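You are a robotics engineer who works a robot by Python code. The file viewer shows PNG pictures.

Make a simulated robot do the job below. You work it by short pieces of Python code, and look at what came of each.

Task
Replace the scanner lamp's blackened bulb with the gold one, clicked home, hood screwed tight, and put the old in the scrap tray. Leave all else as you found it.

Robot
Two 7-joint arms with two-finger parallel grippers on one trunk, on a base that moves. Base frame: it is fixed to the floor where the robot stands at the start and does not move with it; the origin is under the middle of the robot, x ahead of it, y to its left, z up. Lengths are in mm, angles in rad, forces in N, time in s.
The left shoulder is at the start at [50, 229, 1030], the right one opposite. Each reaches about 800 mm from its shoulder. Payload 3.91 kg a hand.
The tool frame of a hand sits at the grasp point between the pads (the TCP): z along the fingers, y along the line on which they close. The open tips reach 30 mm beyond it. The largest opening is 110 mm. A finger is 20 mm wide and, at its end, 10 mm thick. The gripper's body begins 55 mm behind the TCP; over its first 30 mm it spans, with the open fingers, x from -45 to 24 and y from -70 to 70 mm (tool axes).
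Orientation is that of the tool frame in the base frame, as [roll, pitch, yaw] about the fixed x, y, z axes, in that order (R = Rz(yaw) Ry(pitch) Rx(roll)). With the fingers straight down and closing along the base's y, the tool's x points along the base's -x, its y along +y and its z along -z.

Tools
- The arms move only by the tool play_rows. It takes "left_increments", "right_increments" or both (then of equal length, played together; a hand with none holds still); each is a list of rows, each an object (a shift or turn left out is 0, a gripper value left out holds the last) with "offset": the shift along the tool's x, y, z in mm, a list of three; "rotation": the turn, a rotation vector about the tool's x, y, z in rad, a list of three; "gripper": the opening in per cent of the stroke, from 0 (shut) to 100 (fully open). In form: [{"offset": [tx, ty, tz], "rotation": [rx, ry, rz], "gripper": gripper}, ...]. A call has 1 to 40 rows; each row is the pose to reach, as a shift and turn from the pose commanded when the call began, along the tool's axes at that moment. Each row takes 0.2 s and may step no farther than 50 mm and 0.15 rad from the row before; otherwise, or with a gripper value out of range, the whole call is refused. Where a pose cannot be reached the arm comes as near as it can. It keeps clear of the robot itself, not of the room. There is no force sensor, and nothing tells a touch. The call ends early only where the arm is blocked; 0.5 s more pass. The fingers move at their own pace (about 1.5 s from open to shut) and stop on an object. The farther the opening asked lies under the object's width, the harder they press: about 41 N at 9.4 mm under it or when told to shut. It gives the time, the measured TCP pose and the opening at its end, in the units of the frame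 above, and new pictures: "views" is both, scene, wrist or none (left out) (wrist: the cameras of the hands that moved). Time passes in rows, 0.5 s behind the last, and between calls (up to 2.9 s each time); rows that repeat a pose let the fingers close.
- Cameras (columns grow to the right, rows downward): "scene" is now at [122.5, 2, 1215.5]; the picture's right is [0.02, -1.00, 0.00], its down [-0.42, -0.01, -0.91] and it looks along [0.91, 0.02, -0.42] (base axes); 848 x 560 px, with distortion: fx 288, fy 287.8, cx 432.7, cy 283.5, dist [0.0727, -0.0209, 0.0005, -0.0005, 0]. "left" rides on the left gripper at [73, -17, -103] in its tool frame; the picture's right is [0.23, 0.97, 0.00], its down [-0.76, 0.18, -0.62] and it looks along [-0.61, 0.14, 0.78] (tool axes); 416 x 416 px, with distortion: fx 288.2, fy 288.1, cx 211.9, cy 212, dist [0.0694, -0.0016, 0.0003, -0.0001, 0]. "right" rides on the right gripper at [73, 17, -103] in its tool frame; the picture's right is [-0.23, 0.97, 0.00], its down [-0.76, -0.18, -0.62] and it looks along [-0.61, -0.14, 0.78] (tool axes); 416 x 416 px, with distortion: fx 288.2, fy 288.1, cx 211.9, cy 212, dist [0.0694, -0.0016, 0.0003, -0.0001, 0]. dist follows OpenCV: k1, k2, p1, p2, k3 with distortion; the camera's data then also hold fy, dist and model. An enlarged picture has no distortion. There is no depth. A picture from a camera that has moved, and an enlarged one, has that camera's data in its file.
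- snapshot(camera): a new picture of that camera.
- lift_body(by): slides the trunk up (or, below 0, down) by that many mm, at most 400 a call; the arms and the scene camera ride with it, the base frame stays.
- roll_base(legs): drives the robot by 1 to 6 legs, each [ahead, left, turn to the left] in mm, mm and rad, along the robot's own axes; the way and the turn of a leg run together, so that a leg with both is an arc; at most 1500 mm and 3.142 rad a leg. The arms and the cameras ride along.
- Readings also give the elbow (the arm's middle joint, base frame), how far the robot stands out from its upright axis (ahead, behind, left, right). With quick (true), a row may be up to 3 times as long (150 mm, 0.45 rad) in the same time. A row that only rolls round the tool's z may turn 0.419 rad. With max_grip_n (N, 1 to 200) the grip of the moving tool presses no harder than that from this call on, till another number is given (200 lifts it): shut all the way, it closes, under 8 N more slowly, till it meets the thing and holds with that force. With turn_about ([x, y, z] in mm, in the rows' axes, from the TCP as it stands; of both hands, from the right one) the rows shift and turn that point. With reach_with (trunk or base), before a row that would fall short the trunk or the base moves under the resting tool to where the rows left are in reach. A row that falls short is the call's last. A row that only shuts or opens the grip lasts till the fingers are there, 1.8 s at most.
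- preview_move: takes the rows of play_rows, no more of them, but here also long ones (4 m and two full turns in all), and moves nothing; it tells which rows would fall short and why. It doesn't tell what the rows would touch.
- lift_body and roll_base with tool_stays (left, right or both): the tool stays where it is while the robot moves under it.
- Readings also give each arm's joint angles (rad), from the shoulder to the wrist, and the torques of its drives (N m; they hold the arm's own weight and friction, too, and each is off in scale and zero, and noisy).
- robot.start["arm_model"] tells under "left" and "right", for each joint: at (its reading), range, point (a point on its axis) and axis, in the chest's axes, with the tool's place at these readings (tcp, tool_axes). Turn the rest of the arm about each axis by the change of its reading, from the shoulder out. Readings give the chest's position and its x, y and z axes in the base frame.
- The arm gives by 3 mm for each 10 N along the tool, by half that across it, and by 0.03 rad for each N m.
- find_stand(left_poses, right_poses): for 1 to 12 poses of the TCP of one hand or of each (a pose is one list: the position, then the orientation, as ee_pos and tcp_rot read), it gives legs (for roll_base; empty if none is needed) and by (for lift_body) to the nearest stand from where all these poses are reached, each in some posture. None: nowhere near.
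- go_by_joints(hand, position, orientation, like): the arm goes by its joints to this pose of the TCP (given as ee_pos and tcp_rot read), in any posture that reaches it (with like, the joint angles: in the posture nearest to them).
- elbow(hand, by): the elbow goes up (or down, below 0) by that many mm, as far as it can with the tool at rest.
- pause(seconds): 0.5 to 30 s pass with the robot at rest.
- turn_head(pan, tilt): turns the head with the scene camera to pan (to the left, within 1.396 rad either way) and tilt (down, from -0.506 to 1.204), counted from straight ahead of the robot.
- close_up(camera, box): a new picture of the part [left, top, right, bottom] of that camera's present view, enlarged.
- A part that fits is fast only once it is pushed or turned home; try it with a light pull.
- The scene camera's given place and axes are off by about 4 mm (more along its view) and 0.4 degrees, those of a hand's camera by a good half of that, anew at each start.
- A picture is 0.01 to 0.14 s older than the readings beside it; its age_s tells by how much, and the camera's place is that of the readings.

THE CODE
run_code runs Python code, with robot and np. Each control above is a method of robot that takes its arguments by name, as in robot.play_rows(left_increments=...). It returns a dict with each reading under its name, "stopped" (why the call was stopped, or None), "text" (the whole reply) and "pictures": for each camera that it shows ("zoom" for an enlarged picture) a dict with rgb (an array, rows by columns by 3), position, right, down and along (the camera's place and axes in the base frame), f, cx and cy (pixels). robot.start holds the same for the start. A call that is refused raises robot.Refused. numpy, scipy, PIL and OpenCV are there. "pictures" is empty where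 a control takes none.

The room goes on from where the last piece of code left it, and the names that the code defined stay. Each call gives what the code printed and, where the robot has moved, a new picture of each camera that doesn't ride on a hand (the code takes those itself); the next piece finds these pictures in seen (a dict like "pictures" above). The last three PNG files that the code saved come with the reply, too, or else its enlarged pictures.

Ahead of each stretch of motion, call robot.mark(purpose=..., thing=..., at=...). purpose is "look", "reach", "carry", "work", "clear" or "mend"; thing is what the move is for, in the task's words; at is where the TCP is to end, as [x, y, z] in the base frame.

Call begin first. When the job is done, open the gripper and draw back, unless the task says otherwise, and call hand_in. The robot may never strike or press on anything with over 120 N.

Request:
begin()

```text
The code runs in /workdir/runs/start0.
clock: 0.0
left_ee_pos: [263.1, 117.7, 1182.6]
left_tcp_rot: [-3.14, -0.001, -3.139]
left_gripper_width: 110.0
left_joint angles: [2.384, 0.572, -1.316, 1.765, -0.675, 2.011, -1.641]
left_joint torques: [8.64, -0.74, 3.73, -3.82, 0.03, -0.01, 0.01]
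left_elbow: [232.6, 382.0, 1228.7]
right_ee_pos: [269.4, -101.4, 1168.1]
right_tcp_rot: [-3.141, 0.0, -3.141]
right_gripper_width: 109.9
right_joint angles: [2.285, 0.52, -1.237, 1.78, -0.737, 2.011, -1.573]
right_joint torques: [9.37, -1.85, 3.7, -5.63, 0.05, -0.17, 0.22]
right_elbow: [255.5, -366.2, 1216.7]
trunk travel left (down, up): [-250.0, 253.0]
robot x, y, heading: [2.1, 1.3, 0.005]
stands out: [326.0, 295.0, 446.0, 432.0]
chest position: [0.3, 0.5, 1029.9]
chest axes: [[1.0, 0.0, 0.0], [0.0, 1.0, 0.0], [0.0, 0.0, 1.0]]
head pan, tilt: [0.021, 0.436]
at 0 s; pictures: scene
```

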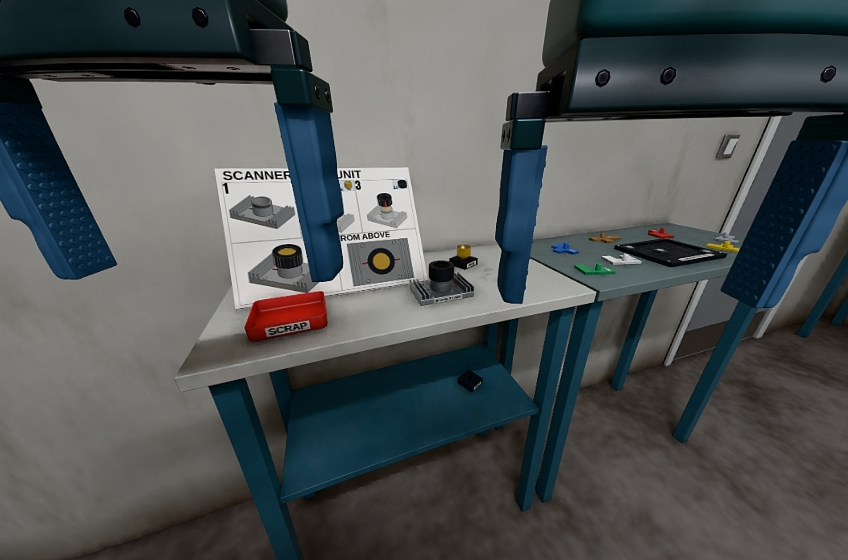

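```python
from PIL import Image
import cv2, json
print({k:v for k,v in robot.start.items() if k not in('pictures','text')})
def save(p,name):
    Image.fromarray(p['rgb']).save(name)
r=robot.close_up(camera='scene',box=[205,155,435,315]); save(r['pictures']['zoom'],'a.png'); print({k:v for k,v in r['pictures']['zoom'].items() if k!='rgb'}, r['pictures']['zoom']['rgb'].shape)
r=robot.close_up(camera='scene',box=[390,230,500,320]); save(r['pictures']['zoom'],'b.png')
print({k:v for k,v in robot.start['pictures']['scene'].items() if k!='rgb'})
```

```text
{'stopped': None, 'clock': 0.0, 'left_ee_pos': [263.1, 117.7, 1182.6], 'left_tcp_rot': [-3.14, -0.001, -3.139], 'left_gripper_width': 110.0, 'left_joint angles': [2.384, 0.572, -1.316, 1.765, -0.675, 2.011, -1.641], 'left_joint torques': [8.64, -0.74, 3.73, -3.82, 0.03, -0.01, 0.01], 'left_elbow': [232.6, 382.0, 1228.7], 'right_ee_pos': [269.4, -101.4, 1168.1], 'right_tcp_rot': [-3.141, 0.0, -3.141], 'right_gripper_width': 109.9, 'right_joint angles': [2.285, 0.52, -1.237, 1.78, -0.737, 2.011, -1.573], 'right_joint torques': [9.37, -1.85, 3.7, -5.63, 0.05, -0.17, 0.22], 'right_elbow': [255.5, -366.2, 1216.7], 'trunk travel left (down, up)': [-250.0, 253.0], 'robot x, y, heading': [2.1, 1.3, 0.005], 'stands out': [326.0, 295.0, 446.0, 432.0], 'chest position': [0.3, 0.5, 1029.9], 'chest axes': [[1.0, 0.0, 0.0], [0.0, 1.0, 0.0], [0.0, 0.0, 1.0]], 'head pan, tilt': [0.021, 0.436], 'arm_model': {'left': {'at': [2.38377, 0.57194, -1.31615, 1.76418, -0.67632, 2.00992, -1.63974], 'range': [[-1.15192, 2.96706], [-0.40143, 2.56563], [-2.56563, 2.56563], [0.03491, 2.51327], [-2.86234, 2.86234], [-2.00713, 2.00713], [-3.00197, 3.00197]], 'point': [[50.0, 164.6, 0.0], [50.0, 229.0, 0.0], [103.8, 279.3, 56.8], [232.7, 380.5, 200.4], [250.8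, 301.3, 255.4], [263.5, 117.2, 342.3], [263.5, 117.2, 287.3]], 'axis': [[0.0, -1.0, 0.0], [-0.7263, 0.0, 0.6874], [-0.578, -0.5412, -0.6107], [0.7966, -0.2119, -0.5662], [-0.0626, 0.9026, -0.4258], [0.9976, 0.0693, 0.0002], [-0.0002, 0.0007, 1.0]], 'slides': [False, False, False, False, False, False, False], 'tcp': [263.6, 117.1, 152.3], 'tool_axes': [[-1.0, -0.0003, -0.0002], [-0.0003, 1.0, -0.0007], [0.0002, -0.0007, -1.0]]}, 'right': {'at': [2.28429, 0.51993, -1.23657, 1.77989, -0.73601, 2.00992, -1.57184], 'range': [[-1.15192, 2.96706], [-0.40143, 2.56563], [-2.56563, 2.56563], [0.03491, 2.51327], [-2.86234, 2.86234], [-2.00713, 2.00713], [-3.00197, 3.00197]], 'point': [[50.0, -164.6, 0.0], [50.0, -229.0, 0.0], [111.0, -275.2, 52.8], [256.2, -366.6, 187.2], [269.7, -286.0, 241.4], [269.9, -101.4, 328.2], [269.9, -101.4, 273.2]], 'axis': [[0.0, -1.0, 0.0], [0.6544, 0.0, -0.7561], [0.6562, -0.4968, 0.568], [-0.7414, -0.2847, 0.6076], [0.001, 0.9051, 0.4252], [-1.0, 0.001, 0.0001], [-0.0001, 0.0, -1.0]], 'slides': [False, False, False, False, False, False, False], 'tcp': [269.9, -101.4, 138.2], 'tool_axes': [[-1.0, -0.0001, 0.0001], [-0.0001, 1.0, 0.0], [-0.0001, 0.0, -1.0]]}}}
{'position': array([ 122.5,    2. , 1215.5]), 'right': array([ 0.0212, -0.9998,  0.    ]), 'down': array([-0.4218, -0.0089, -0.9067]), 'along': array([ 0.9065,  0.0192, -0.4219]), 'f': 1027.4, 'cx': 811.5, 'cy': 453.1, 'age_s': 0.021} (565, 848, 3)
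{'position': array([ 122.5,    2. , 1215.5]), 'right': array([ 0.0212, -0.9998,  0.    ]), 'down': array([-0.4218, -0.0089, -0.9067]), 'along': array([ 0.9065,  0.0192, -0.4219]), 'f': 288.0, 'cx': 432.7, 'cy': 283.5, 'fy': 287.8, 'dist': array([ 0.0727, -0.0209,  0.0005, -0.0005,  0.    ]), 'model': 'radial', 'age_s': 0.021}
at 0 s; pictures: a.png, b.png
```

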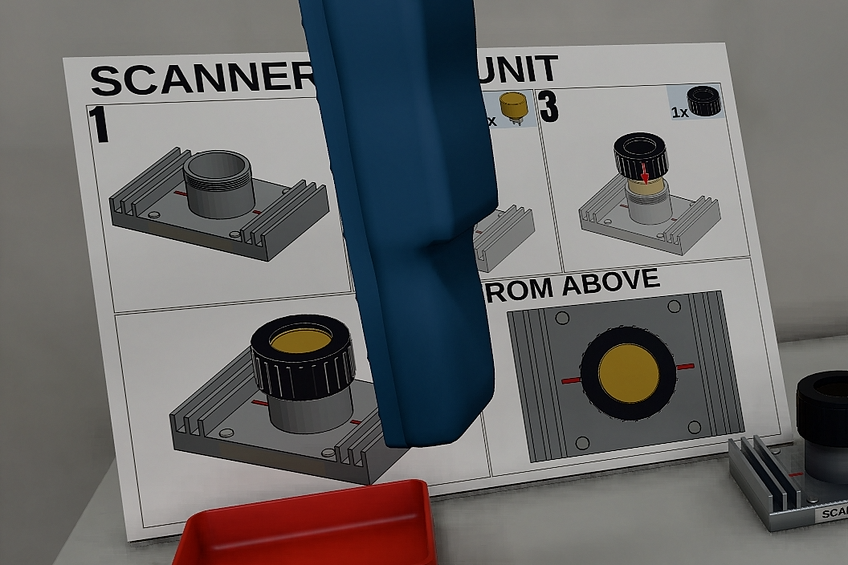

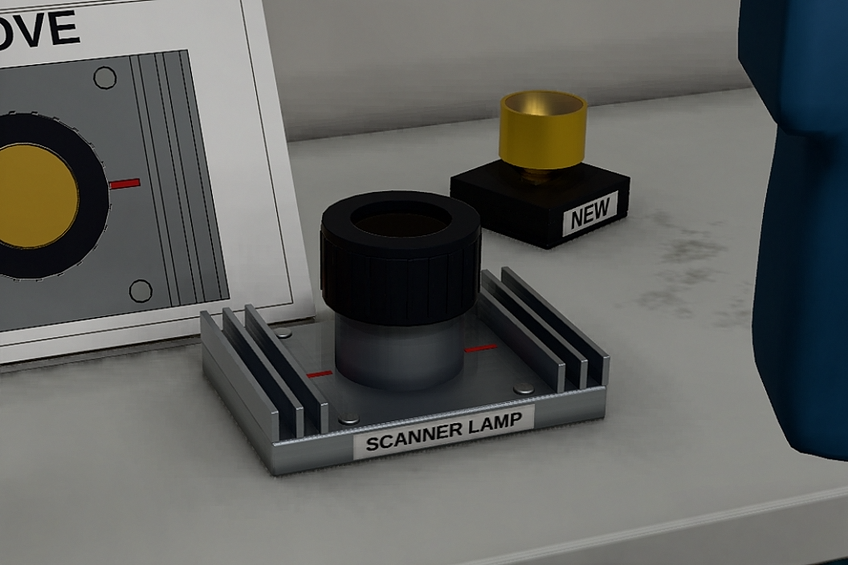

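```python
def zoom(cam,box,name):
    r=robot.close_up(camera=cam,box=box); p=r['pictures']['zoom']; save(p,name); return p
z1=zoom('scene',[440,236,490,276],'a.png')
z2=zoom('scene',[325,165,425,235],'b.png')
z3=zoom('scene',[440,360,500,400],'c.png')
```

```text
at 0 s; pictures: a.png, b.png, c.png
```

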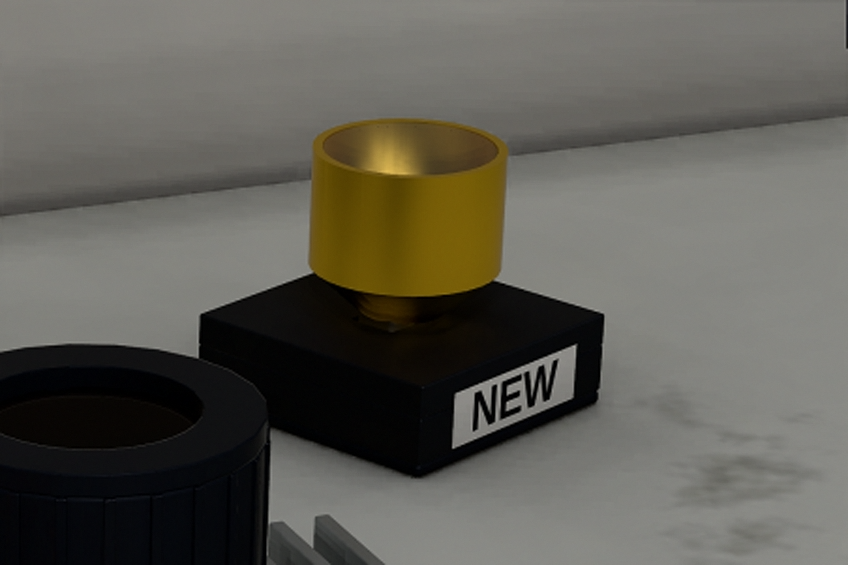

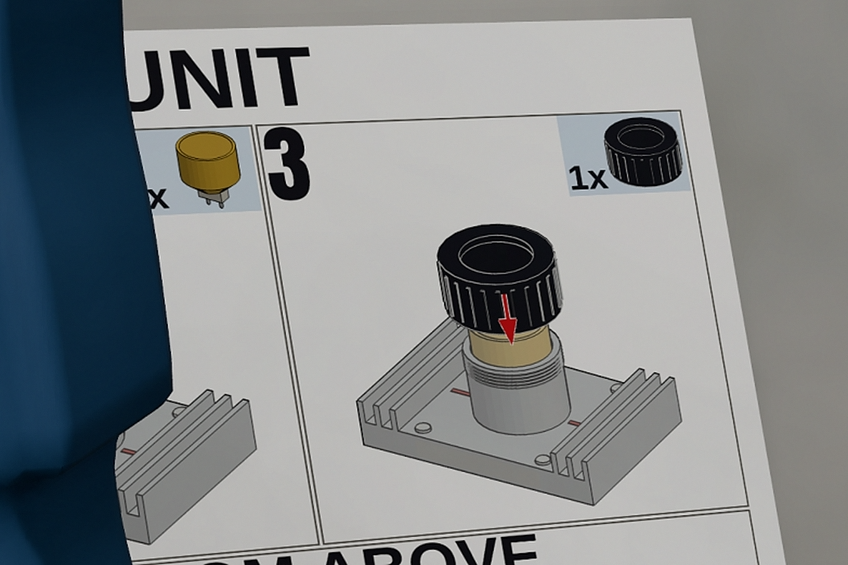

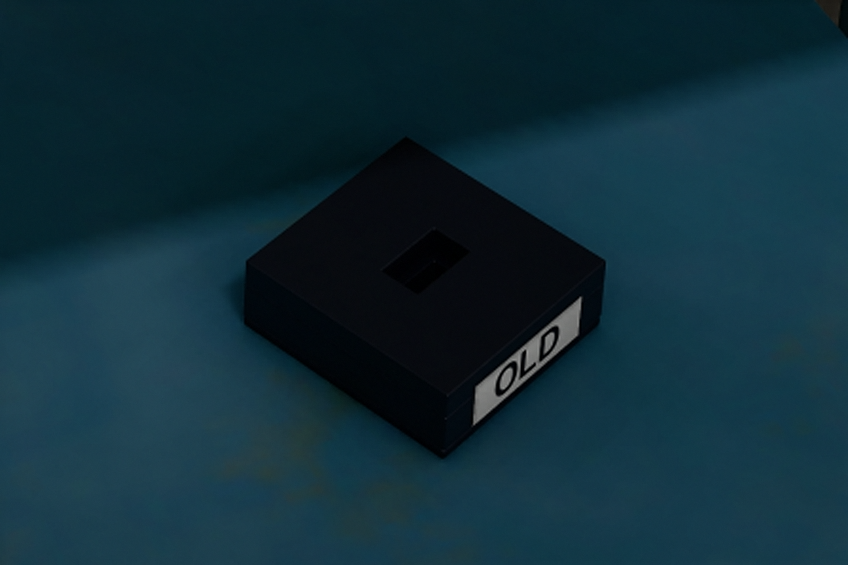

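```python
L0=robot.snapshot(camera='left')['pictures']['left']; R0=robot.snapshot(camera='right')['pictures']['right']
S0=robot.start['pictures']['scene']
for p in(L0,R0): print({k:v for k,v in p.items() if k!='rgb'})
Image.fromarray(np.hstack([L0['rgb'],R0['rgb']])).resize((1664,832)).save('a.png')
```

```text
{'position': array([ 189.3,   99.6, 1286.2]), 'right': array([-2.277e-01,  9.738e-01, -2.000e-04]), 'down': array([0.7616, 0.1782, 0.6231]), 'along': array([ 0.6067,  0.1417, -0.7821]), 'f': 288.2, 'cx': 211.9, 'cy': 212.0, 'fy': 288.1, 'dist': array([ 0.0694, -0.0016,  0.0003, -0.0001,  0.    ]), 'model': 'radial', 'age_s': 0.034}
{'position': array([ 197.2,  -85.2, 1270.6]), 'right': array([ 2.261e-01,  9.741e-01, -2.000e-04]), 'down': array([ 0.7619, -0.1766,  0.6233]), 'along': array([ 0.6071, -0.1411, -0.782 ]), 'f': 288.2, 'cx': 211.9, 'cy': 212.0, 'fy': 288.1, 'dist': array([ 0.0694, -0.0016,  0.0003, -0.0001,  0.    ]), 'model': 'radial', 'age_s': 0.03}
at 0 s; pictures: a.png
```

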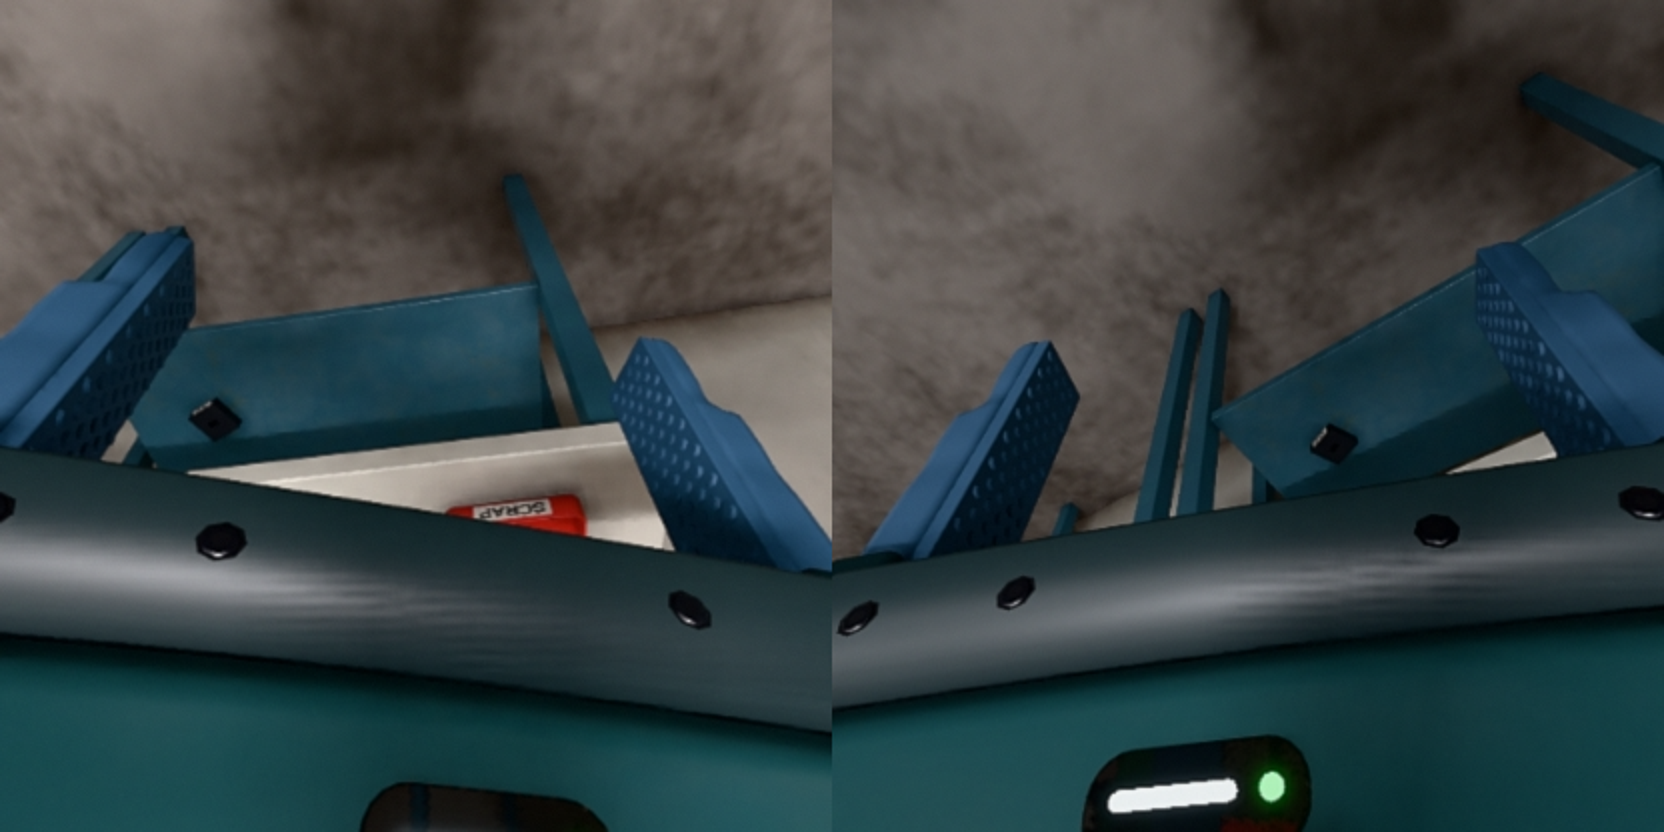

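```python
from scipy.spatial.transform import Rotation as Rot
np.set_printoptions(precision=3,suppress=True,linewidth=150)
def ray(p,u,v):
    fx=p['f']; fy=p.get('fy',fx)
    if 'dist' in p:
        K=np.array([[fx,0,p['cx']],[0,fy,p['cy']],[0,0,1.]])
        x,y=cv2.undistortPointsIter(np.array([[[u,v]]],float),K,np.array(p['dist'],float),None,None,(3,50,1e-9))[0,0] if hasattr(cv2,'undistortPointsIter') else cv2.undistortPoints(np.array([[[u,v]]],float),K,np.array(p['dist'],float))[0,0]
    else: x,y=(u-p['cx'])/fx,(v-p['cy'])/fy
    d=np.array(p['along'])+x*np.array(p['right'])+y*np.array(p['down'])
    return np.array(p['position'],float),d/np.linalg.norm(d)
def onz(p,u,v,z):
    o,d=ray(p,u,v); return o+d*(z-o[2])/d[2]
def proj(p,X):
    X=np.atleast_2d(X)-np.array(p['position']); 
    x=X@np.array(p['right']);y=X@np.array(p['down']);z=X@np.array(p['along']); x=x/z;y=y/z
    if 'dist' in p:
        k1,k2,p1,p2,k3=p['dist']; r2=x*x+y*y; s=1+k1*r2+k2*r2**2+k3*r2**3
        x,y=x*s+2*p1*x*y+p2*(r2+2*x*x), y*s+p1*(r2+2*y*y)+2*p2*x*y
    return np.stack([x*p['f']+p['cx'],y*p.get('fy',p['f'])+p['cy']],1)
def tri(*obs):
    A=np.zeros((3,3));b=np.zeros(3);rs=[]
    for p,u,v in obs:
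        o,d=ray(p,u,v);M=np.eye(3)-np.outer(d,d);A+=M;b+=M@o;rs.append((o,M))
    X=np.linalg.solve(A,b); return X,[round(float(np.linalg.norm(M@(X-o))),1) for o,M in rs]
za=zoom('scene',[230,280,340,350],'a.png')
zb=zoom('left',[210,225,310,285],'b.png')
print('OLD holder',tri((S0,470,379),(L0,107,210),(R0,251,222)))
for uv in [(527,512),(545,502),(680,442),(617,390)]: print(onz(S0,*uv,0))
print(onz(L0,256,88,0))
```

```text
OLD holder (array([825.709, -98.943, 554.6  ]), [3.2, 2.4, 2.5])
[ 768.003 -328.295    0.   ]
[ 802.963 -404.662    0.   ]
[ 1074.581 -1086.921     0.   ]
[1373.022 -981.661    0.   ]
[495.179 361.382   0.   ]
at 0 s; pictures: a.png, b.png
```

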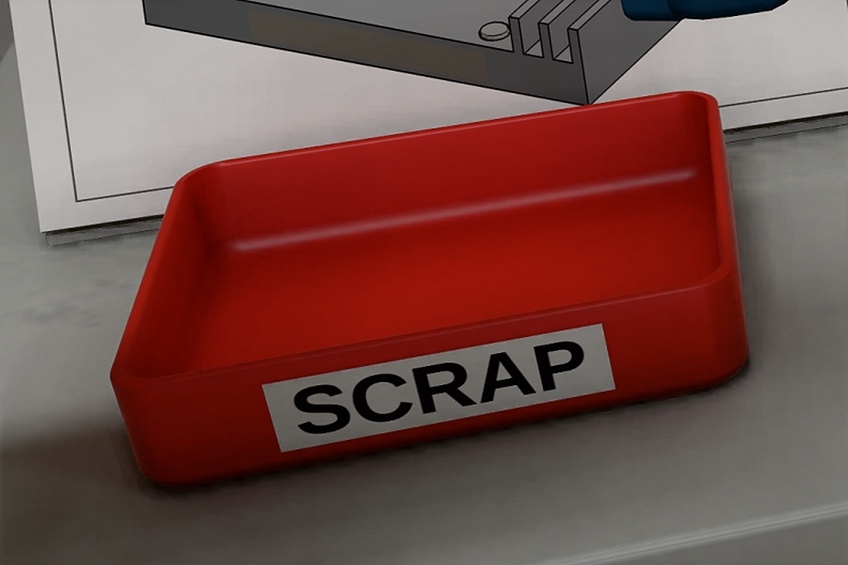

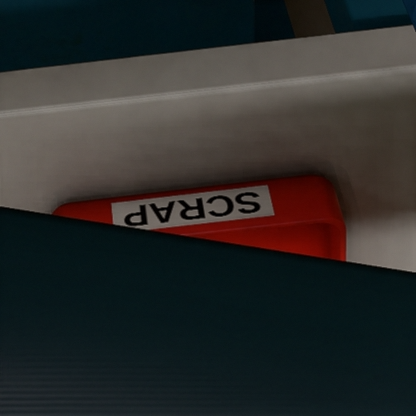

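```python
print(tri((za,281,451),(zb,267,185)));print(tri((za,262,384),(zb,274,215)));print(tri((za,615,389),(zb,111,203)))
for z in (940,950,960,970):
    print(z,'FL',onz(S0,176,378,z),'FR',onz(S0,597,291,z),'lamp corner',onz(S0,425,306,z),onz(S0,474,298,z),'new',onz(S0,465,270,z),'tray',onz(S0,288,322,z))
```

```text
(array([531.111, 292.842, 922.193]), [1.2, 1.2])
(array([531.701, 293.217, 938.92 ]), [1.2, 1.2])
(array([558.187, 231.248, 920.979]), [1.0, 1.0])
940 FL [417.658 340.471 940.   ] FR [ 684.526 -332.532  940.   ] lamp corner [610.599  27.281 940.   ] [645.993 -71.315 940.   ] new [796.832 -65.109 940.   ] tray [550.675 262.406 940.   ]
950 FL [406.945 328.185 950.   ] FR [ 664.126 -320.39   950.   ] lamp corner [592.882  26.363 950.   ] [626.992 -68.653 950.   ] new [772.355 -62.673 950.   ] tray [535.134 252.954 950.   ]
960 FL [396.231 315.9   960.   ] FR [ 643.725 -308.247  960.   ] lamp corner [575.165  25.446 960.   ] [607.99  -65.992 960.   ] new [747.879 -60.238 960.   ] tray [519.592 243.502 960.   ]
970 FL [385.517 303.614 970.   ] FR [ 623.325 -296.104  970.   ] lamp corner [557.448  24.528 970.   ] [588.989 -63.331 970.   ] new [723.402 -57.802 970.   ] tray [504.05  234.049 970.   ]
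at 0 s; pictures: none, as the robot has not moved
```

```python
ZT=915
FL=onz(S0,176,378,ZT);FR=onz(S0,597,291,ZT);print(FL,FR)
t=(FL-FR);t/=np.linalg.norm(t);n=np.array([t[1],-t[0],0]);print(n,np.arctan2(n[1],n[0]))
def nt(X): return np.array([X@n,X@t,X[2]])
zl=zoom('scene',[405,250,485,312],'a.png')
zbd=zoom('scene',[205,155,435,315],'b.png')
ztab=zoom('scene',[160,230,620,420],'c.png')
print('edge',nt(FL),nt(FR))
print('board BL',nt(onz(zbd,127,543,ZT)),'BR',nt(onz(zbd,792,443,ZT)))
from scipy.optimize import least_squares
AM=robot.start['arm_model']
def fk(hand,q,allp=False):
    m=AM[hand];R=np.eye(3);T=np.zeros(3);pts=[]
    for i in range(7):
        p=np.array(m['point'][i]);a=np.array(m['axis'][i]);a=a/np.linalg.norm(a)
        pts.append(R@p+T)
        Ri=Rot.from_rotvec(a*(q[i]-m['at'][i])).as_matrix()
        T=R@(p-Ri@p)+T;R=R@Ri
    tcp=R@np.array(m['tcp'])+T;Rt=R@np.array(m['tool_axes']).T
    return (tcp,Rt,pts) if allp else (tcp,Rt)
def Rdown(yaw): return Rot.from_euler('xyz',[np.pi,0,np.pi+yaw]).as_matrix()
def ik(hand,pos,R,q0,w=0.5):
    rg=np.array(AM[hand]['range'])
    q0=np.clip(q0,rg[:,0]+1e-3,rg[:,1]-1e-3)
    def f(q):
        p,Rt=fk(hand,q);return np.r_[p-pos,300*Rot.from_matrix(R.T@Rt).as_rotvec(),w*(q-q0)]
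    s=least_squares(f,q0,bounds=(rg[:,0],rg[:,1]));return s.x,np.linalg.norm(s.fun[:6])
for dz in (0,100,200):
  for hand,pos,yaw in [('right',[410,50,995],0),('left',[410,50,1000],0),('left',[410,50,1100],0),('left',[540,-60,985],0.3),('left',[540,-60,1080],0.3),('left',[400,370,970],0)]:
    q,e=ik(hand,np.array(pos)-[0,0,1030+dz],Rdown(yaw),np.array(AM[hand]['at']));print(dz,hand,pos,q,round(e,1),fk(hand,q,True)[2][3]+[0,0,1030+dz])
```

```text
[444.442 371.185 915.   ] [ 735.526 -362.889  915.   ]
[0.93  0.369 0.   ] 0.3775136193874422
edge [549.969 181.222 915.   ] [ 549.969 -608.459  915.   ]
board BL [742.636 149.147 915.   ] BR [ 740.554 -261.552  915.   ]
0 right [410, 50, 995] [ 1.968  0.098 -1.56   1.461 -1.182  1.661 -1.759] 0.0 [ 336.151 -239.401 1150.44 ]
0 left [410, 50, 1000] [ 2.014  0.406 -1.602  1.7   -1.148  1.66  -1.834] 0.0 [ 314.644  333.001 1155.059]
0 left [410, 50, 1100] [ 2.158  0.338 -1.517  1.473 -1.026  1.853 -1.912] 0.0 [ 298.381  313.078 1196.523]
0 left [540, -60, 985] [ 1.931 -0.179 -1.761  0.696 -1.151  1.684 -1.976] 0.0 [ 333.463  154.426 1132.859]
0 left [540, -60, 1080] [ 2.03  -0.401 -1.595  0.173 -1.286  1.939 -2.217] 5.4 [ 299.002   89.447 1152.537]
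0 left [400, 370, 970] [ 2.009  1.265 -1.67   1.85  -1.352  1.84  -2.533] 0.0 [ 152.479  518.622 1075.928]
100 right [410, 50, 995] [ 1.811  0.114 -1.672  1.575 -1.332  1.498 -1.701] 0.0 [ 351.806 -244.497 1201.896]
100 left [410, 50, 1000] [ 1.861  0.425 -1.715  1.818 -1.32   1.486 -1.779] 0.0 [ 329.212  338.893 1210.352]
100 left [410, 50, 1100] [ 2.014  0.406 -1.602  1.7   -1.148  1.66  -1.834] 0.0 [ 314.644  333.001 1255.059]
100 left [540, -60, 985] [ 1.782 -0.121 -1.824  0.865 -1.23   1.501 -1.894] 0.0 [ 349.601  172.275 1189.278]
100 left [540, -60, 1080] [ 1.924 -0.174 -1.763  0.71  -1.154  1.674 -1.969] 0.0 [ 334.568  156.07  1230.967]
100 left [400, 370, 970] [ 1.867  1.323 -1.813  1.937 -1.487  1.588 -2.535] 0.0 [ 142.238  524.712 1153.209]
200 right [410, 50, 995] [ 1.644  0.097 -1.795  1.581 -1.499  1.354 -1.674] 0.0 [ 359.924 -239.663 1248.146]
200 left [410, 50, 1000] [ 1.692  0.407 -1.838  1.829 -1.517  1.332 -1.741] 0.0 [ 340.772  334.073 1260.063]
200 left [410, 50, 1100] [ 1.861  0.425 -1.715  1.818 -1.32   1.486 -1.779] 0.0 [ 329.212  338.893 1310.352]
200 left [540, -60, 985] [ 1.614 -0.135 -1.902  0.857 -1.313  1.347 -1.886] 0.0 [ 354.631  168.59  1236.577]
200 left [540, -60, 1080] [ 1.775 -0.12  -1.828  0.868 -1.234  1.493 -1.892] 0.0 [ 350.121  172.529 1286.842]
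200 left [400, 370, 970] [ 1.705  1.296 -1.956  1.915 -1.624  1.317 -2.522] 0.0 [ 152.165  522.285 1236.222]
at 0 s; pictures: a.png, b.png, c.png
```

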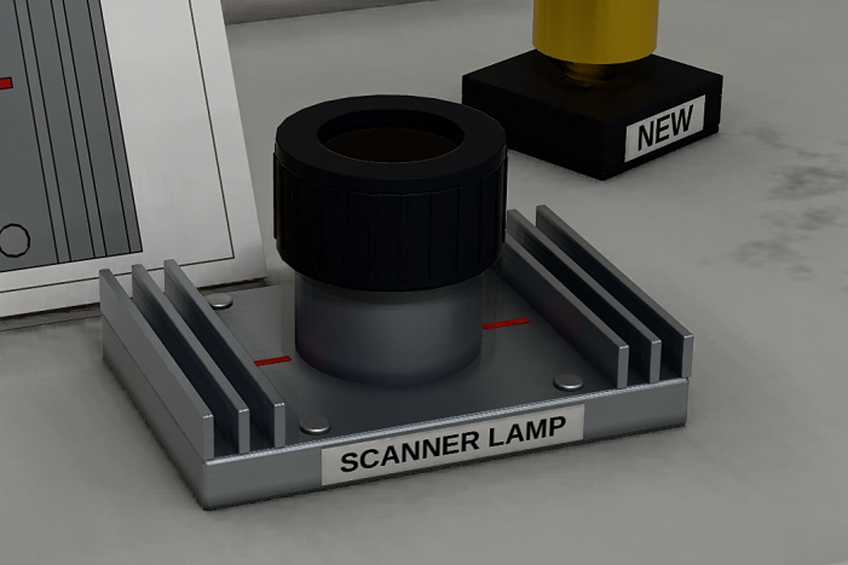

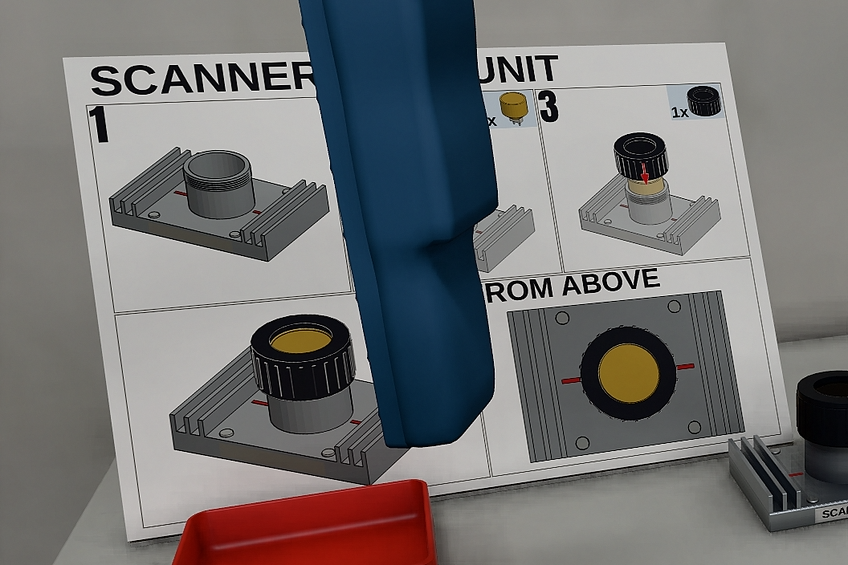

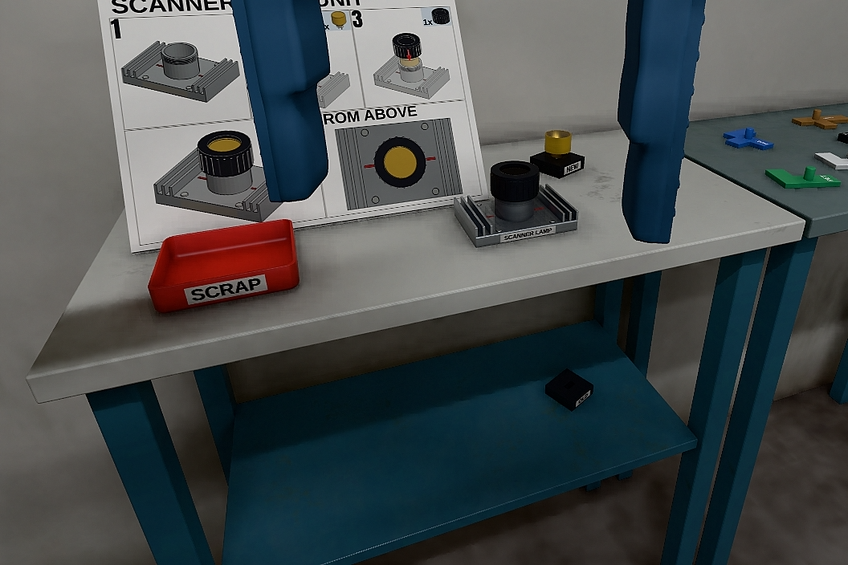

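```python
def onplane(p,u,v,N,c):
    o,d=ray(p,u,v); return o+d*(c-o@N)/(d@N)
print('TL',nt(onplane(zbd,63,57,t,149)),'TR',nt(onplane(zbd,724,42,t,-261.5)))
c=[onz(zl,*uv,ZT) for uv in[(204,510),(685,425),(103,361)]]
print([nt(x) for x in c], np.linalg.norm(c[1]-c[0]),np.linalg.norm(c[2]-c[0]), np.arctan2(*(c[2]-c[0])[[1,0]]),np.arctan2(*(c[0]-c[1])[[1,0]])-np.pi/2)
lc=(c[1]+c[2])/2;print('lamp',lc,nt(lc))
for name,uv in [('hoodtop',(391,135)),('barrel foot',(388,340))]:
    print(name,nt(onplane(zl,*uv,n,lc@n)))
print('hood dia',(507-275)/zl['f']*((np.array([*lc[:2],985])-zl['position'])@zl['along']))
c2=[onz(z1,*uv,ZT) for uv in[(418,477),(598,402),(201,388)]]
print([nt(x) for x in c2],np.linalg.norm(c2[1]-c2[0]),np.linalg.norm(c2[2]-c2[0]),np.arctan2(*(c2[0]-c2[1])[[1,0]])-np.pi/2)
nc=(c2[1]+c2[2])/2;print('new',nc,nt(nc),nt(onplane(z1,411,147,n,nc@n)))
print('tray',[nt(onz(za,*uv,ZT+30)) for uv in[(108,380),(738,272),(716,90),(183,165)]])
```

```text
TL [ 894.556  149.    1170.593] TR [ 881.153 -261.5   1171.844]
[array([ 623.036, -205.629,  915.   ]), array([ 622.1  , -330.451,  915.   ]), array([ 706.81 , -205.696,  915.   ])] 124.82482492189617 83.77459366908381 0.37671703467965945 0.370020483848688
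lamp [716.482  -4.272 915.   ] [ 664.455 -268.073  915.   ]
hoodtop [ 664.455 -268.251  984.758]
barrel foot [ 664.455 -268.187  929.665]
hood dia 56.18314065278256
[array([ 773.262, -382.061,  915.   ]), array([ 796.888, -434.321,  915.   ]), array([ 832.423, -361.645,  915.   ])] 57.35267087195621 62.58467564872622 0.8021018613664221
new [903.992 -69.668 915.   ] [ 814.656 -397.983  915.   ] [ 814.656 -398.102  967.814]
tray [array([605.499, 103.378, 945.   ]), array([605.645, -21.504, 945.   ]), array([704.907, -19.64 , 945.   ]), array([706.841, 104.302, 945.   ])]
at 0 s; pictures: none, as the robot has not moved
```

```python
robot.mark(purpose='look',thing='scanner lamp and the floor before the table',at=[269,-101,1168])
r=robot.turn_head(pan=0.15,tilt=0.85); S1=r['pictures']['scene']; print(r['text'])
print({k:v for k,v in S1.items() if k!='rgb'})
```

```text
clock: 1.4
left_ee_pos: [263.1, 117.7, 1182.6]
left_tcp_rot: [-3.14, -0.001, -3.139]
left_gripper_width: 110.0
left_joint angles: [2.384, 0.572, -1.316, 1.765, -0.675, 2.011, -1.641]
left_joint torques: [8.61, -1.03, 3.57, -3.7, -0.01, -0.04, 0.02]
left_elbow: [235.3, 378.3, 1231.4]
right_ee_pos: [269.4, -101.4, 1168.0]
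right_tcp_rot: [-3.141, 0.0, -3.141]
right_gripper_width: 109.9
right_joint angles: [2.285, 0.52, -1.237, 1.78, -0.737, 2.011, -1.573]
right_joint torques: [9.37, -1.83, 3.55, -5.59, 0.02, -0.19, 0.21]
right_elbow: [255.5, -366.2, 1216.7]
trunk travel left (down, up): [-250.0, 253.0]
robot x, y, heading: [2.1, 1.3, 0.005]
stands out: [326.0, 295.0, 446.0, 432.0]
chest position: [0.3, 0.5, 1029.9]
chest axes: [[1.0, 0.0, 0.0], [0.0, 1.0, 0.0], [0.0, 0.0, 1.0]]
head pan, tilt: [0.148, 0.848]
{'position': array([ 107.5,   11.8, 1179.4]), 'right': array([ 0.148, -0.989,  0.   ]), 'down': array([-0.742, -0.111, -0.661]), 'along': array([ 0.654,  0.098, -0.75 ]), 'f': 288.0, 'cx': 432.7, 'cy': 283.5, 'fy': 287.8, 'dist': array([ 0.073, -0.021,  0.001, -0.001,  0.   ]), 'model': 'radial', 'age_s': 0.037}
at 1 s; pictures: scene
```

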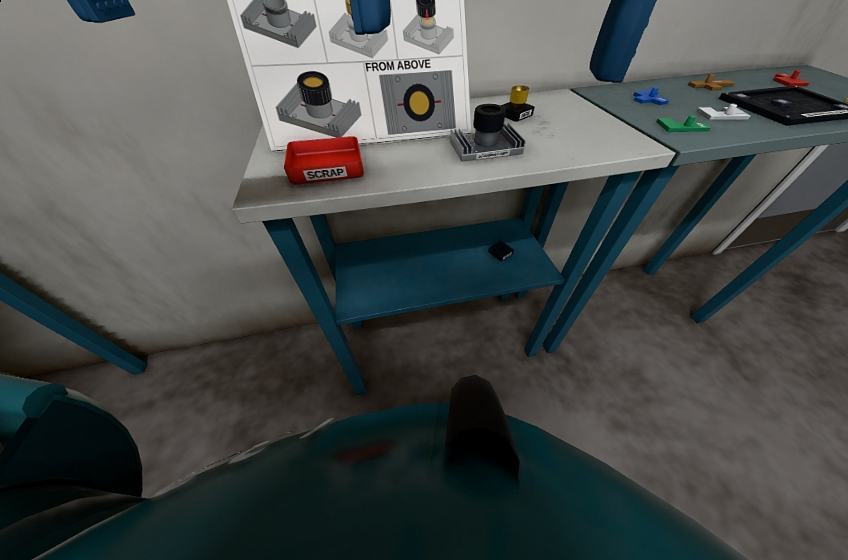

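```python
zs1=zoom('scene',[325,0,465,70],'b.png')
tgt=275*n-368*t; th=0.3775-0.005
D=Rot.from_euler('z',-0.005).apply(tgt-[2.1,1.3,0])[:2]
M=np.array([[np.sin(th),-(1-np.cos(th))],[1-np.cos(th),np.sin(th)]])/th
al=np.linalg.solve(M,D);print(tgt,al)
robot.mark(purpose='reach',thing='scanner lamp hood',at=[716,-4,990])
r=robot.roll_base(legs=[[float(al[0]),float(al[1]),float(th)]]);print(r['text']);S2=r['pictures']['scene']
```

```text
[ 391.284 -240.719    0.   ] [ 338.035 -313.394]
clock: 4.6
left_ee_pos: [592.3, -41.2, 1181.8]
left_tcp_rot: [-3.141, -0.001, -2.768]
left_gripper_width: 110.0
left_joint angles: [2.384, 0.572, -1.316, 1.765, -0.675, 2.011, -1.641]
left_joint torques: [8.97, -0.61, 3.52, -3.92, 0.0, 0.0, 0.02]
left_elbow: [468.1, 192.2, 1227.5]
right_ee_pos: [677.3, -242.5, 1168.3]
right_tcp_rot: [-3.141, 0.0, -2.77]
right_gripper_width: 109.9
right_joint angles: [2.285, 0.52, -1.236, 1.78, -0.737, 2.011, -1.573]
right_joint torques: [9.5, -2.12, 3.7, -5.42, 0.04, -0.25, 0.22]
right_elbow: [759.1, -494.8, 1217.7]
trunk travel left (down, up): [-250.0, 253.0]
robot x, y, heading: [390.3, -245.7, 0.373]
stands out: [327.0, 295.0, 445.0, 433.0]
chest position: [389.3, -245.7, 1029.4]
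chest axes: [[0.9317, 0.3632, -0.0004], [-0.3632, 0.9317, 0.0004], [0.0005, -0.0002, 1.0]]
head pan, tilt: [0.148, 0.848]
at 5 s; pictures: scene, b.png
```

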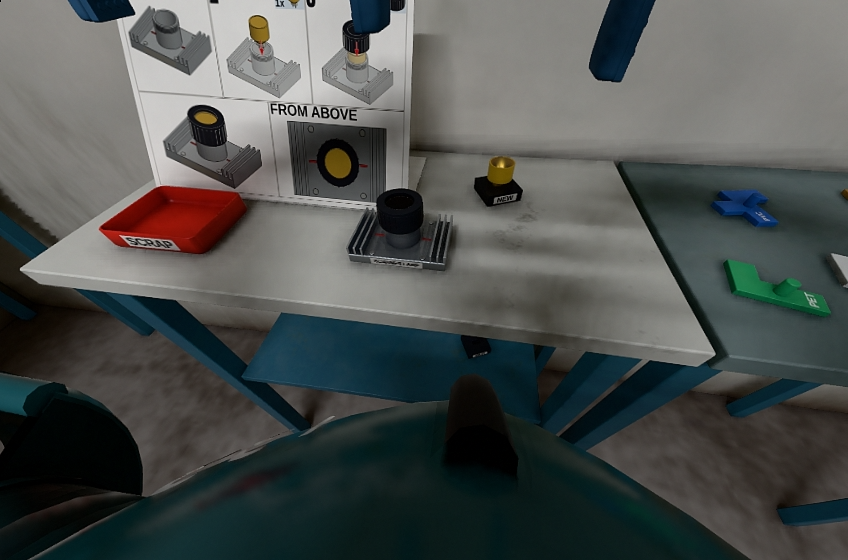

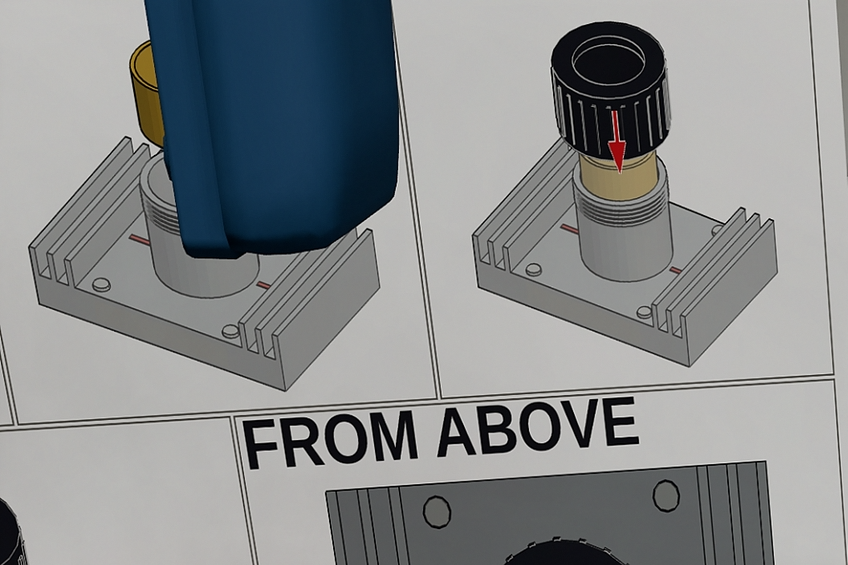

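```python
z2a=zoom('scene',[215,0,335,100],'a.png')
z2l=zoom('scene',[330,178,470,276],'b.png')
z2n=zoom('scene',[455,148,545,212],'c.png')
for p in (z2l,z2n): print({k:v for k,v in p.items() if k!='rgb'},p['rgb'].shape)
```

```text
{'position': array([ 485. , -196.2, 1179.3]), 'right': array([ 0.497, -0.868, -0.   ]), 'down': array([-0.651, -0.373, -0.661]), 'along': array([ 0.573,  0.329, -0.751]), 'f': 1677.2, 'cx': 611.7, 'cy': 608.8, 'age_s': 0.041} (565, 848, 3)
{'position': array([ 485. , -196.2, 1179.3]), 'right': array([ 0.497, -0.868, -0.   ]), 'down': array([-0.651, -0.373, -0.661]), 'along': array([ 0.573,  0.329, -0.751]), 'f': 2581.5, 'cx': -171.4, 'cy': 1198.3, 'age_s': 0.041} (565, 848, 3)
at 5 s; pictures: a.png, b.png, c.png
```

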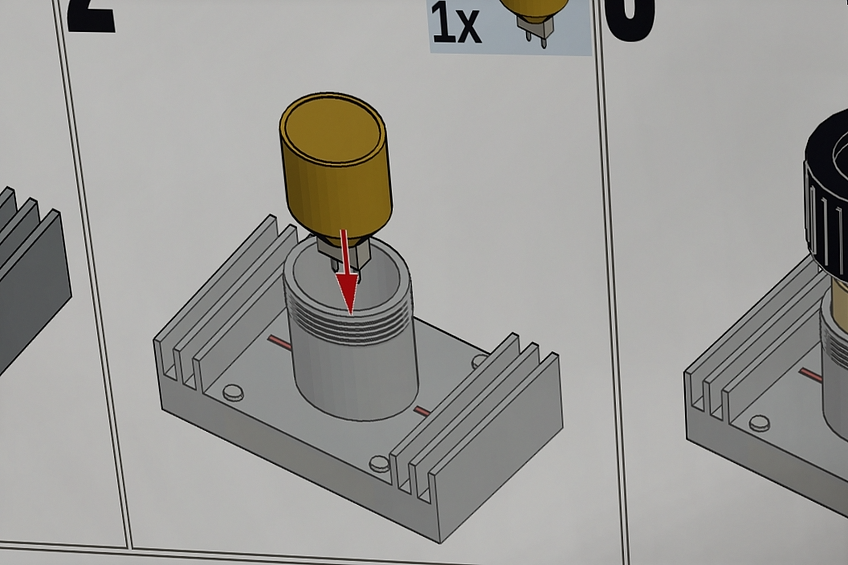

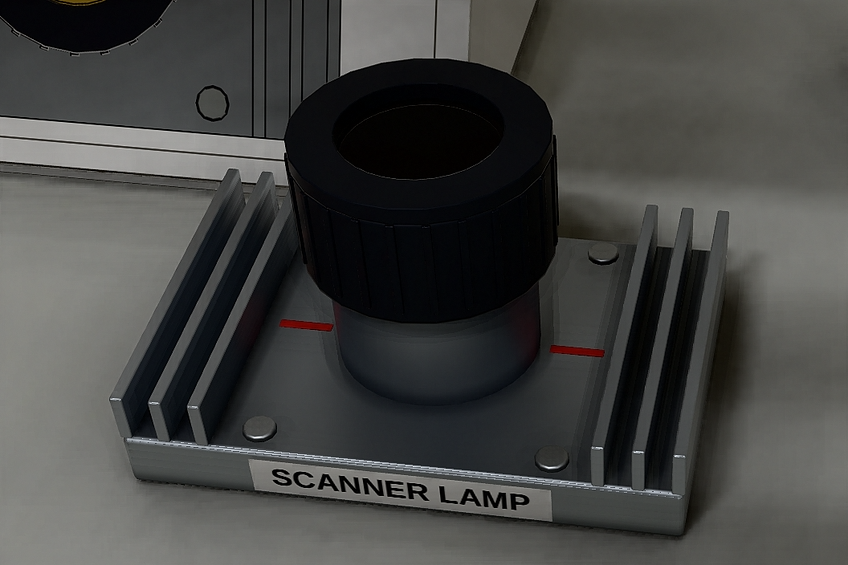

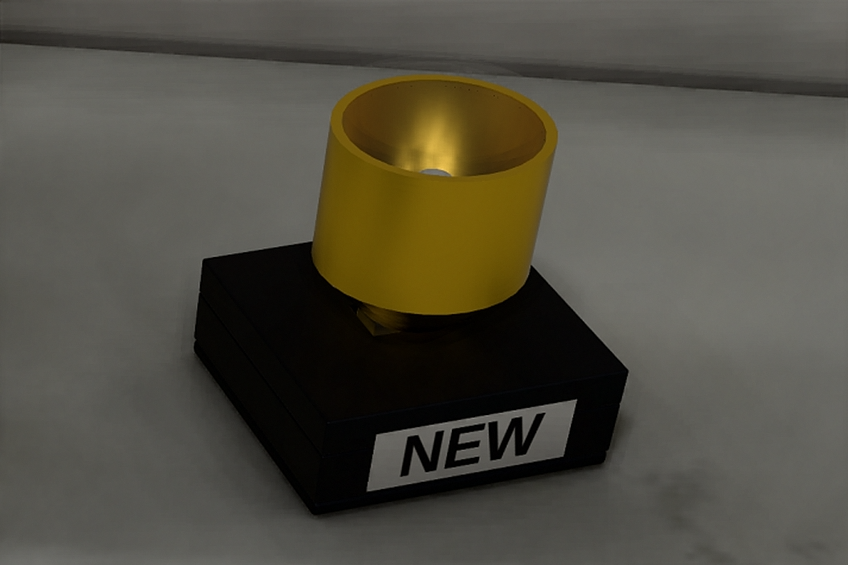

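```python
pairs={'rivFL':((315,423),(260,427)),'rivFR':((568,381),(552,457)),'cFL':((204,510),(136,479)),'cFR':((685,425),(683,534)),'hood':((391,135),(419,131)),'redR':((528,321),(604,354))}
P={}
for k,(a,b) in pairs.items():
    P[k],e=tri((zl,*a),(z2l,*b));print(k,P[k],nt(P[k]),e)
for k,(a,b) in {'top':((411,147),(444,126)),'c0':((418,477),(316,514)),'c1':((598,402),(605,462)),'t0':((420,386),(326,421)),'t1':((604,315),(628,371)),'t2':((200,315),(203,259))}.items():
    P[k],e=tri((z1,*a),(z2n,*b));print(k,P[k],nt(P[k]),e)
for a,b in [('rivFL','rivFR'),('cFL','cFR'),('t0','t1'),('t2','t0')]:
    d=P[a]-P[b];print(a,b,np.linalg.norm(d),np.arctan2(d[1],d[0])-np.pi/2)
CH=np.array([389.3,-245.7,1029.4]);RC=Rot.from_euler('z',0.372).as_matrix()
def ikw(hand,pos,yaw,dz,q0=None):
    return ik(hand,RC.T@(np.array(pos)-CH-[0,0,dz]),Rdown(yaw-0.372),np.array(AM[hand]['at']) if q0 is None else q0)
for dz in (0,100):
  for hand,pos,yaw in [('right',[716,-4,990],0.37),('left',[716,-4,1000],0.37),('left',[904,-70,985],0.8),('left',[904,-70,1060],0.8),('left',[593,280,970],0.37)]:
    q,e=ikw(hand,pos,yaw,dz);print(dz,hand,pos,q,round(e,1))
```

```text
rivFL [690.373  13.685 920.079] [ 646.804 -241.757  920.079] [0.5, 0.5]
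rivFR [714.565 -49.331 920.247] [ 646.064 -309.253  920.247] [0.7, 0.7]
cFL [673.721  40.066 904.904] [ 641.049 -211.096  904.904] [0.5, 0.5]
cFR [720.672 -79.936 905.251] [ 640.461 -339.954  905.251] [1.1, 1.1]
hood [736.407  -4.515 977.336] [ 682.888 -275.645  977.336] [0.3, 0.3]
redR [751.719 -41.276 919.392] [ 683.571 -315.461  919.392] [0.8, 0.8]
top [920.191 -71.02  963.231] [ 829.216 -405.211  963.231] [0.6, 0.6]
c0 [881.278 -71.848 906.833] [ 792.738 -391.637  906.833] [0.7, 0.7]
c1 [ 922.566 -112.584  907.454] [ 816.103 -444.724  907.454] [0.9, 0.9]
t0 [879.824 -71.283 926.771] [ 791.595 -390.576  926.771] [0.6, 0.6]
t1 [ 921.727 -112.571  926.928] [ 815.328 -444.402  926.928] [0.7, 0.7]
t2 [920.659 -29.012 926.578] [ 845.136 -366.334  926.578] [0.6, 0.6]
rivFL rivFR 67.50008555062719 0.3665460928519202
cFL cFR 128.85985072772087 0.3729465833017811
t0 t1 58.82666616117463 0.7927955227699202
t2 t0 58.77364697197596 -0.7681219438256284
0 right [716, -4, 990] [ 1.987 -0.071 -1.573  1.344 -1.159  1.631 -1.712] 0.0
0 left [716, -4, 1000] [ 2.016  0.595 -1.579  1.858 -1.147  1.695 -1.856] 0.0
0 left [904, -70, 985] [ 1.942 -0.05  -1.76   0.843 -1.159  1.668 -1.836] 0.0
0 left [904, -70, 1060] [ 2.041 -0.159 -1.734  0.573 -1.117  1.833 -1.959] 0.0
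0 left [593, 280, 970] [ 2.033  1.382 -1.668  1.839 -1.388  1.89  -2.662] 0.0
100 right [716, -4, 990] [ 1.824 -0.061 -1.687  1.457 -1.304  1.472 -1.649] 0.0
100 left [716, -4, 1000] [ 1.862  0.621 -1.704  1.979 -1.339  1.513 -1.808] 0.0
100 left [904, -70, 985] [ 1.795 -0.002 -1.824  0.988 -1.244  1.488 -1.765] 0.0
100 left [904, -70, 1060] [ 1.907 -0.031 -1.774  0.896 -1.178  1.62  -1.811] 0.0
100 left [593, 280, 970] [ 1.886  1.451 -1.812  1.927 -1.511  1.625 -2.67 ] 0.0
at 5 s; pictures: none, as the robot has not moved
```

```python
robot.mark(purpose='reach',thing='scanner lamp hood',at=[736,-5,990])
r=robot.lift_body(by=130);print(r['text']);last=r
S3=robot.snapshot(camera='scene')['pictures']['scene']
def boxat(p,X,w,h=None):
    u,v=proj(p,X)[0];h=h or w;return [int(u-w/2),int(v-h/2),int(u+w/2),int(v+h/2)]
z3l=zoom('scene',boxat(S3,[736,-4.5,935],120,80),'b.png')
z3n=zoom('scene',boxat(S3,[920,-71,935],84,56),'c.png')
```

```text
clock: 6.8
left_ee_pos: [590.5, -40.3, 1311.6]
left_tcp_rot: [-3.139, -0.001, -2.768]
left_gripper_width: 110.0
left_joint angles: [2.384, 0.572, -1.314, 1.763, -0.675, 2.012, -1.639]
left_joint torques: [9.05, -1.53, 3.9, -4.14, 0.09, 0.11, -0.01]
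left_elbow: [466.6, 193.4, 1358.7]
right_ee_pos: [677.6, -242.0, 1298.0]
right_tcp_rot: [-3.141, 0.002, -2.77]
right_gripper_width: 109.9
right_joint angles: [2.283, 0.518, -1.234, 1.778, -0.737, 2.012, -1.571]
right_joint torques: [9.81, -2.25, 3.86, -6.06, 0.05, -0.05, 0.2]
right_elbow: [758.9, -493.8, 1346.2]
trunk travel left (down, up): [-380.0, 123.0]
robot x, y, heading: [389.8, -245.5, 0.373]
stands out: [327.0, 295.0, 446.0, 432.0]
chest position: [387.8, -245.8, 1157.9]
chest axes: [[0.9318, 0.3629, -0.0001], [-0.3629, 0.9318, 0.0], [0.0001, 0.0, 1.0]]
head pan, tilt: [0.148, 0.848]
at 7 s; pictures: scene, b.png, c.png
```

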